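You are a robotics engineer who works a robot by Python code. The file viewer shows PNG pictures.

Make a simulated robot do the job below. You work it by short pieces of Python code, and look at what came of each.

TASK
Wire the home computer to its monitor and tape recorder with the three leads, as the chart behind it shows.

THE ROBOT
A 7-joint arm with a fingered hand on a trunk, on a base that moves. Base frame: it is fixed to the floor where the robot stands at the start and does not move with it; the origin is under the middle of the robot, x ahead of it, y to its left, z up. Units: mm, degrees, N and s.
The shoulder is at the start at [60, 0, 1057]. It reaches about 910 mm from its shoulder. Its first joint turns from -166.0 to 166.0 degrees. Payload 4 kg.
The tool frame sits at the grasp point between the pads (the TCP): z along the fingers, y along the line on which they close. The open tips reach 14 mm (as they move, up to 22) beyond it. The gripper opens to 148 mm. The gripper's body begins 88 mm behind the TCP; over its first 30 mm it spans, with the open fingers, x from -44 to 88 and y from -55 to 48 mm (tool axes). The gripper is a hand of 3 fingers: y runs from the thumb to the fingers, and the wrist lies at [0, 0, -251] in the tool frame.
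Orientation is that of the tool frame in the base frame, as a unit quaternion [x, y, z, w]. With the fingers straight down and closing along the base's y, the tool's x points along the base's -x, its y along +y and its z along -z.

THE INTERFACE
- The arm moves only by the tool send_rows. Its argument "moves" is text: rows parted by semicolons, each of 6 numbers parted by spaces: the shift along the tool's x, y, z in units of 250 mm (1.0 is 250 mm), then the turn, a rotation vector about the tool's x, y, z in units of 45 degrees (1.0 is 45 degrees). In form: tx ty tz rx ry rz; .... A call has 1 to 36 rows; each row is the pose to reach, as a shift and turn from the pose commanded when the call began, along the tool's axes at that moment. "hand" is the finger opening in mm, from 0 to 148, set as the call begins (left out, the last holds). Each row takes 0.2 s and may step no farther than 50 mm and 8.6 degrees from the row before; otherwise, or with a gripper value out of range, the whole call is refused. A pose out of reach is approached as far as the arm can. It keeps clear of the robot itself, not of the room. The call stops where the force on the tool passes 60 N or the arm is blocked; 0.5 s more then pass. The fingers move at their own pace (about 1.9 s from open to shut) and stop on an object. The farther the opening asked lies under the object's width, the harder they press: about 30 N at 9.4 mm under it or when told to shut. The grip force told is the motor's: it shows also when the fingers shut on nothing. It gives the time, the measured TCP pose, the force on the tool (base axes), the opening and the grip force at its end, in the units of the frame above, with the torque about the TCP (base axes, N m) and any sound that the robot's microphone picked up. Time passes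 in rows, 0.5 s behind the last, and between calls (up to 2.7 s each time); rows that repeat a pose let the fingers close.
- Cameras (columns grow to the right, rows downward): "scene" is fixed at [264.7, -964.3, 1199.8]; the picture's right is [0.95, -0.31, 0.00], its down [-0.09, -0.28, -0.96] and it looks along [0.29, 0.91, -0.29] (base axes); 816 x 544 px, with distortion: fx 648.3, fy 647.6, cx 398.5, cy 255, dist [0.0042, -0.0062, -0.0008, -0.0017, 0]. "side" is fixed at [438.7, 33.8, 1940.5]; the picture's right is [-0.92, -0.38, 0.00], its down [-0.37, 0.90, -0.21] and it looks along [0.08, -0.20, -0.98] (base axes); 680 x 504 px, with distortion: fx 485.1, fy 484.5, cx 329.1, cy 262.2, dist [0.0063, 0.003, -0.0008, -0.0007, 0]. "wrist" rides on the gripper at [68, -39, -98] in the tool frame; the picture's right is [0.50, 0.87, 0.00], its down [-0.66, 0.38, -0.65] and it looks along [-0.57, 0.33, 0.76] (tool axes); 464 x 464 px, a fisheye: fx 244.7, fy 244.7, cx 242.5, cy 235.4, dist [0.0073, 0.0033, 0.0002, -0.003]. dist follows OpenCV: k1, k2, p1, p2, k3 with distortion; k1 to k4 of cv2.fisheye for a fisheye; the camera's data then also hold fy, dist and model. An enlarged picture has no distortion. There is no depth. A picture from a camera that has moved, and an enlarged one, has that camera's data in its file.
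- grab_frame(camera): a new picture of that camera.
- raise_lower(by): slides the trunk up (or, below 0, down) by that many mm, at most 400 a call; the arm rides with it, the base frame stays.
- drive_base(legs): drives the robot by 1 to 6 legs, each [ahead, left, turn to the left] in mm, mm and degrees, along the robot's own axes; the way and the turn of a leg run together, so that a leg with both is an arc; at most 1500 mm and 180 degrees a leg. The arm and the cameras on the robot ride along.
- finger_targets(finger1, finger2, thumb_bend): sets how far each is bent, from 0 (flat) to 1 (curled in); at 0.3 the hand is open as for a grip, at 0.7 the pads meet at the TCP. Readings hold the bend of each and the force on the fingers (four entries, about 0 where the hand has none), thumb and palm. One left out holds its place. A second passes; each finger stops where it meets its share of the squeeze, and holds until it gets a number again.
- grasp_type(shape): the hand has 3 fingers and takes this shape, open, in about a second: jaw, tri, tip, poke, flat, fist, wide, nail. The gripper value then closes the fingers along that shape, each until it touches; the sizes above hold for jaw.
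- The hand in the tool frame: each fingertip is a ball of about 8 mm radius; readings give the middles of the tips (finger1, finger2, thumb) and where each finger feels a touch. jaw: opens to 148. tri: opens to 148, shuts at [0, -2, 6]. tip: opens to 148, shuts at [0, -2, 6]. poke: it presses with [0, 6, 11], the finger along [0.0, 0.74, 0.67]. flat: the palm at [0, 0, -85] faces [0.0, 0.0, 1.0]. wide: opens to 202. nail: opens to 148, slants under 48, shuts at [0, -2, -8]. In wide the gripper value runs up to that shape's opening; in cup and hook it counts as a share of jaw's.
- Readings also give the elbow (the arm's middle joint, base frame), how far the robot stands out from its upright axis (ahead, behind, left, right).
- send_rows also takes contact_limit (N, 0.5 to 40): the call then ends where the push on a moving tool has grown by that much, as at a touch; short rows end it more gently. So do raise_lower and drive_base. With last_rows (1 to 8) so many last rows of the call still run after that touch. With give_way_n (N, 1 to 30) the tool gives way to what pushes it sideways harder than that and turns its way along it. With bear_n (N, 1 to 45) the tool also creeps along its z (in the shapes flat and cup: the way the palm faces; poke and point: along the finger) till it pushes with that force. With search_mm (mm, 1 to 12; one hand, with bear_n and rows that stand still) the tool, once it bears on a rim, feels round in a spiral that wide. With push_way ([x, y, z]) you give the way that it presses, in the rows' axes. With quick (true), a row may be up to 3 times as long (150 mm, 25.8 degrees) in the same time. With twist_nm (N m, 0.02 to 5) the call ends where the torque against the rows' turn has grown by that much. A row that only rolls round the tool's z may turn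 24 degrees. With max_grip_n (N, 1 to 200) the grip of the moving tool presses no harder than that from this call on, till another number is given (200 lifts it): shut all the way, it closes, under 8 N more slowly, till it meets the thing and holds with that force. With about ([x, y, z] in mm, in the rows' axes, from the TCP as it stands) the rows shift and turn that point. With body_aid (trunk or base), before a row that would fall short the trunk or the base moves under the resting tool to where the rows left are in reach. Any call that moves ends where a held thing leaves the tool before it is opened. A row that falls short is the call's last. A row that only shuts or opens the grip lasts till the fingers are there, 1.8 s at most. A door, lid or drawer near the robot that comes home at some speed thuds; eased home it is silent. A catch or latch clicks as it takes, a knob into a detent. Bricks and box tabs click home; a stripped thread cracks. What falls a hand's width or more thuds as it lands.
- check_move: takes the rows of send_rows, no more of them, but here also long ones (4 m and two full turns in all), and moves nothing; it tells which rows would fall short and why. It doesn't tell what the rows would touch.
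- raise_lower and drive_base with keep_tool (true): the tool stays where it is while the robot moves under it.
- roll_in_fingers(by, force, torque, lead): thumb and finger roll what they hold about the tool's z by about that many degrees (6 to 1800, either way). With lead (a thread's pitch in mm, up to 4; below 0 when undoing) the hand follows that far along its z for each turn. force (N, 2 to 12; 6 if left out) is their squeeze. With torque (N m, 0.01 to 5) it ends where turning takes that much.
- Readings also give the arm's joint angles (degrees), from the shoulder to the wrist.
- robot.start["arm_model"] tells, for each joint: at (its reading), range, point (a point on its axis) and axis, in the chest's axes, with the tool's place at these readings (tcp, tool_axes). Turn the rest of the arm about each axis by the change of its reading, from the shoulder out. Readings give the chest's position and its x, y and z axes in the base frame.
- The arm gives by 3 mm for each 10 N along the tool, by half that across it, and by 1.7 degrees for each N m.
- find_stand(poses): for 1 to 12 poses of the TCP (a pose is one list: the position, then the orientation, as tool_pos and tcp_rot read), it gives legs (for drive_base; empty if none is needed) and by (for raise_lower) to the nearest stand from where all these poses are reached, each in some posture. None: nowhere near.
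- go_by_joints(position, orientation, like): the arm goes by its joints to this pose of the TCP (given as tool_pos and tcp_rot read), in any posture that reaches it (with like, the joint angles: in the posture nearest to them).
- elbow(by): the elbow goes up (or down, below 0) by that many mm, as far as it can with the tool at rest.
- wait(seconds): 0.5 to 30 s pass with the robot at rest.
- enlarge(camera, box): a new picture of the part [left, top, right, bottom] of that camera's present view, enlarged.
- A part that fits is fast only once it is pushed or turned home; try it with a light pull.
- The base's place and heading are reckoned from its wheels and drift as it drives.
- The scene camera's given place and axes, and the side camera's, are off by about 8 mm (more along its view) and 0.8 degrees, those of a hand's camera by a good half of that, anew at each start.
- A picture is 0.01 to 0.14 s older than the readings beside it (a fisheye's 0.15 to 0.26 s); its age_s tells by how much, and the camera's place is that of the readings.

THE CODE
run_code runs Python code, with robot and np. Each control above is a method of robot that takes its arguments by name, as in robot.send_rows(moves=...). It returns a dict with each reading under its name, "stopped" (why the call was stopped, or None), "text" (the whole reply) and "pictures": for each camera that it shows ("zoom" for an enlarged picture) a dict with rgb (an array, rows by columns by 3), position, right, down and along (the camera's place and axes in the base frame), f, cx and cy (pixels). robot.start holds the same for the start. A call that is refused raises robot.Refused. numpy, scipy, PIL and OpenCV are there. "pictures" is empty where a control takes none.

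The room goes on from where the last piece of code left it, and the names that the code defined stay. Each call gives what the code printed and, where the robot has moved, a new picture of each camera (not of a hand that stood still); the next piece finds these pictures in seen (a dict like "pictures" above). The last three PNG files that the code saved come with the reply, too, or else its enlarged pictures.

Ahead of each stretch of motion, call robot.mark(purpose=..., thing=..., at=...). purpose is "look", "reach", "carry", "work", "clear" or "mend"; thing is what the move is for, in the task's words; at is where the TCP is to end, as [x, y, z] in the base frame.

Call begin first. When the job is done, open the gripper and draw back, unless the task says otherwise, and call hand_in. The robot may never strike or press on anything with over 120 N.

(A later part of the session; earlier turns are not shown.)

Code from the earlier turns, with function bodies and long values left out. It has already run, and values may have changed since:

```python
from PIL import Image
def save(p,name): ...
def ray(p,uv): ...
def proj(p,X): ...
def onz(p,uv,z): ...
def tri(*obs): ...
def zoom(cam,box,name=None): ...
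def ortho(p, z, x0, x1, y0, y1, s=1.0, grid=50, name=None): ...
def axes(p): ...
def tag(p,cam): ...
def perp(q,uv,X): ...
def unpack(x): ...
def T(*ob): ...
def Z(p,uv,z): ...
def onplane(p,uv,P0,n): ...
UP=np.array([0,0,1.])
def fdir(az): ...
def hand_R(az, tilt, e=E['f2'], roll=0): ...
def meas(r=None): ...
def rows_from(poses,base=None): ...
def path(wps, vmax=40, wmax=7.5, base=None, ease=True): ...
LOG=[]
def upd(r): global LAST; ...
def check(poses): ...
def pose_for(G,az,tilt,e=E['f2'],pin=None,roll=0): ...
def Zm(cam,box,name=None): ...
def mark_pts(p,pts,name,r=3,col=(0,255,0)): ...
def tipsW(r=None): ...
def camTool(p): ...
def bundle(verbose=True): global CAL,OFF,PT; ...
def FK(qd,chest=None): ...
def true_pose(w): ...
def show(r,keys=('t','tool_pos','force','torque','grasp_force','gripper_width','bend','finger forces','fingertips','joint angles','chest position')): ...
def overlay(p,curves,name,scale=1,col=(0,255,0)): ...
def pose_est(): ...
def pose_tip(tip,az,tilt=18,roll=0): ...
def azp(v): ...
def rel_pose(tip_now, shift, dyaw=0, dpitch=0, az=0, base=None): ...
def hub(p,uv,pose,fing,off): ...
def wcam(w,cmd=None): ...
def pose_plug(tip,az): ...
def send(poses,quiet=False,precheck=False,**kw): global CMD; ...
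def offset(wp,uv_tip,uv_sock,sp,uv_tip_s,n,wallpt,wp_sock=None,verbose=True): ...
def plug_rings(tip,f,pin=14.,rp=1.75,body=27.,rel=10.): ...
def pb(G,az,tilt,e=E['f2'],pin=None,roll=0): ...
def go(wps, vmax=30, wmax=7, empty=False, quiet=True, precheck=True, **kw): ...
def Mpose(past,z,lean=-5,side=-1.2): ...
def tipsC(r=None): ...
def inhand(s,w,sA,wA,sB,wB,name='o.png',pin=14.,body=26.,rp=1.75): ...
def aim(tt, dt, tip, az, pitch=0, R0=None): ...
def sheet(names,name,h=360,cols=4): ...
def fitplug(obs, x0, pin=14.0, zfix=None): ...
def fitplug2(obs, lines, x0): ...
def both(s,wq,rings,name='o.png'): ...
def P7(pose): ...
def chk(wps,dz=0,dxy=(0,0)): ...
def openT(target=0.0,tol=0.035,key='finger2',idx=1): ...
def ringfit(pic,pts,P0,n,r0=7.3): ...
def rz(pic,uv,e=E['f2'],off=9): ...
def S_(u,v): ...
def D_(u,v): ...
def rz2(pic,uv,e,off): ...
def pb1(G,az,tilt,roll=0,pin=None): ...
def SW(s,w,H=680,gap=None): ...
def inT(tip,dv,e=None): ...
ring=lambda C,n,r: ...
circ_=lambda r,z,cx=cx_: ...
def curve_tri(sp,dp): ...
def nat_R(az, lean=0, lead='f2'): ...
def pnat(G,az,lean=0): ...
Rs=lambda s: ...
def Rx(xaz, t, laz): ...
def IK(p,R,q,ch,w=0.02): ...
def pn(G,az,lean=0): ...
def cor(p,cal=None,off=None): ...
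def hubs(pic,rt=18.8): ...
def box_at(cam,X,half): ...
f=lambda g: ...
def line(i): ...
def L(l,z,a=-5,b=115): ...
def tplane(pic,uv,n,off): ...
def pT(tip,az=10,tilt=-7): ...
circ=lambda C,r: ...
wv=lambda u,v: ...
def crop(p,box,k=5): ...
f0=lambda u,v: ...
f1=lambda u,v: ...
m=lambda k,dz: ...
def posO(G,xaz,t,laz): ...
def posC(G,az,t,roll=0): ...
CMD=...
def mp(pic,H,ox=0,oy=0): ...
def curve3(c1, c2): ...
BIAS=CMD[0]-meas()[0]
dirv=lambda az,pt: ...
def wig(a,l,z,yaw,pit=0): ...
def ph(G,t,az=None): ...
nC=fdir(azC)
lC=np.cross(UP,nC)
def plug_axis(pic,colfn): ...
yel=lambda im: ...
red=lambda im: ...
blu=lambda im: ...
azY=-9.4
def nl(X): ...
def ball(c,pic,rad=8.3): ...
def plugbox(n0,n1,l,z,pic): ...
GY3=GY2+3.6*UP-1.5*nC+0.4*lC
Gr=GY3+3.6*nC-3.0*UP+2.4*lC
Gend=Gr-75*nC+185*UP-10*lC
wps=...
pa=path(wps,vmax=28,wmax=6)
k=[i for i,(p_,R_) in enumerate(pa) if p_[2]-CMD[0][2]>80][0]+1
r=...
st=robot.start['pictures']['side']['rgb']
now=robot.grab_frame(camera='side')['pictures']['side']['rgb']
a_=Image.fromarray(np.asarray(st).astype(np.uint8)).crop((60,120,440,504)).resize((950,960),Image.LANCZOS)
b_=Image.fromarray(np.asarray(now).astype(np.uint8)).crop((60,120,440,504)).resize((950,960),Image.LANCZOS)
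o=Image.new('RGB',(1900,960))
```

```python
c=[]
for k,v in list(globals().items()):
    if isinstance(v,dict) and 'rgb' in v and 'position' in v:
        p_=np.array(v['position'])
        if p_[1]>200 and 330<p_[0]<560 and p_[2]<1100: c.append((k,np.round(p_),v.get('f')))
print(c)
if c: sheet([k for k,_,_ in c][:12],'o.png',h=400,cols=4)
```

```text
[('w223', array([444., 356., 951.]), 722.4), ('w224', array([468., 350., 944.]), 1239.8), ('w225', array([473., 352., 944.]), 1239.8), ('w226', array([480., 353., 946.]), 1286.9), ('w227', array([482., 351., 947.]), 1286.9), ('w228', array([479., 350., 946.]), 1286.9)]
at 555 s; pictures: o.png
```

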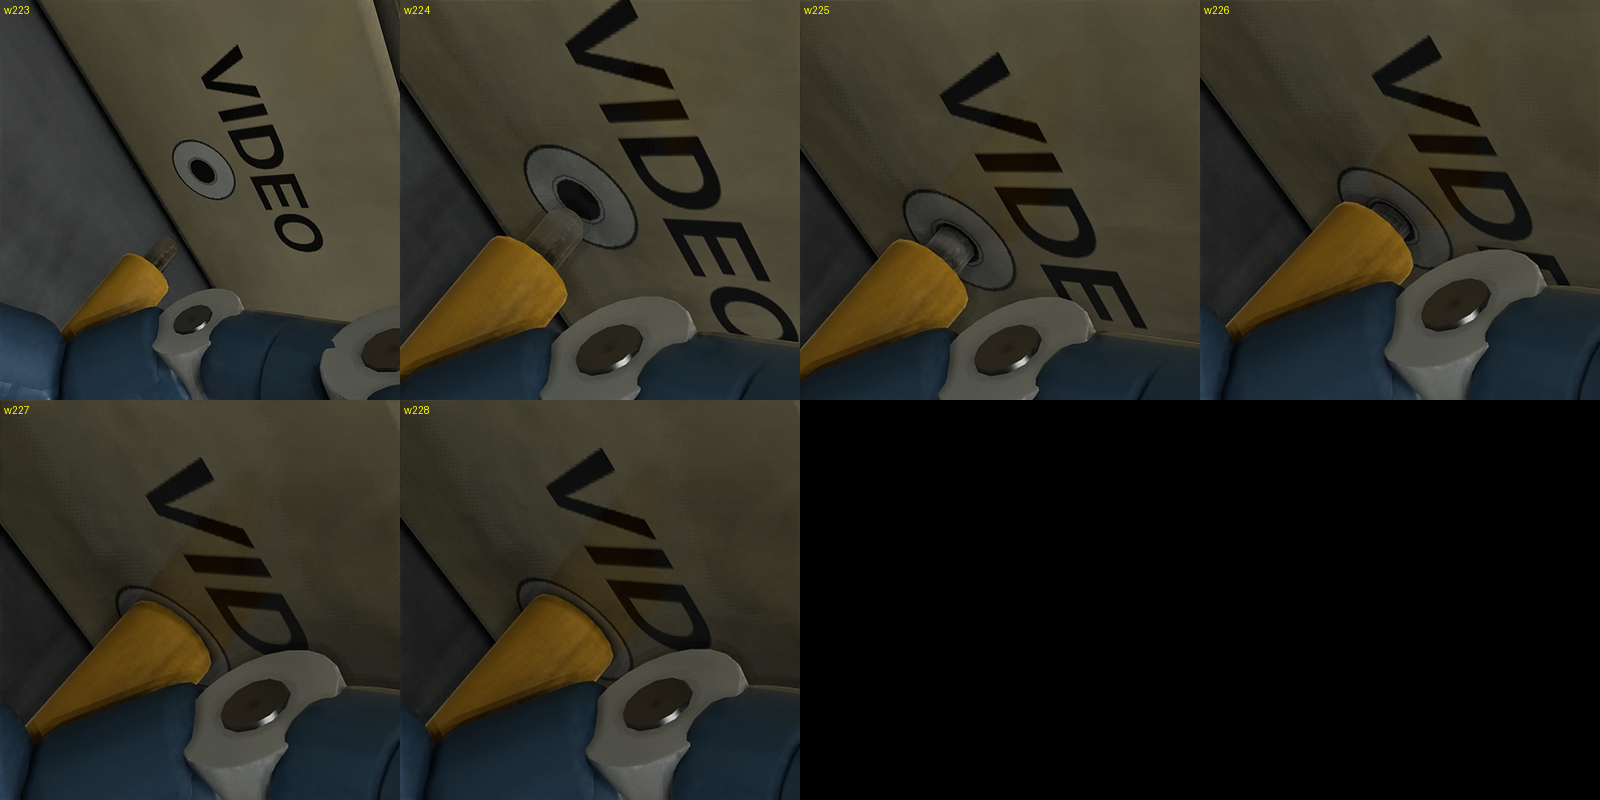

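View /workdir/runs/start0/o.png

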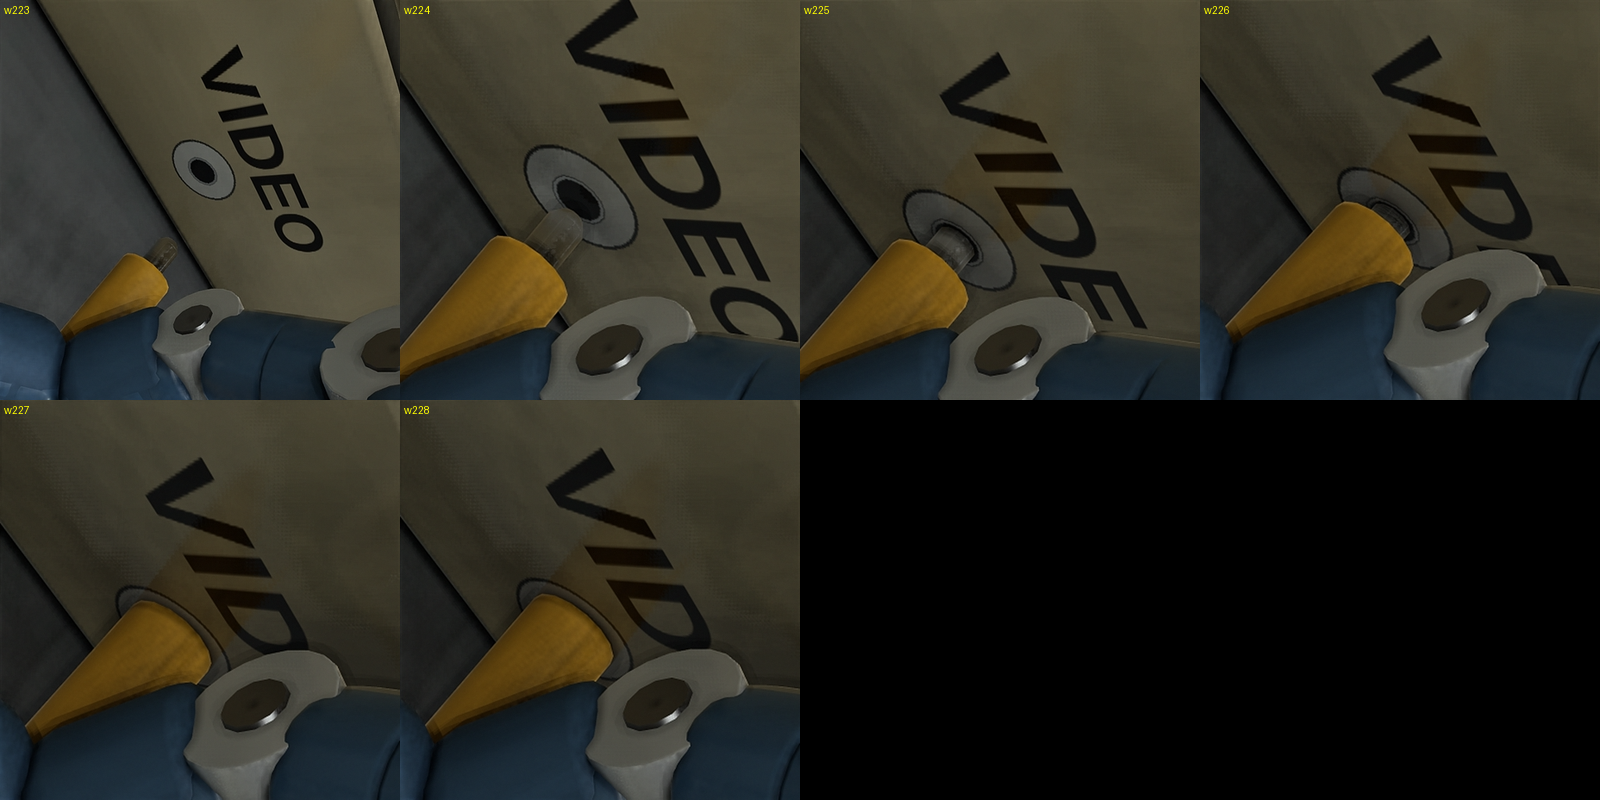

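Request:
hand_in()

```text
Handed in.
```

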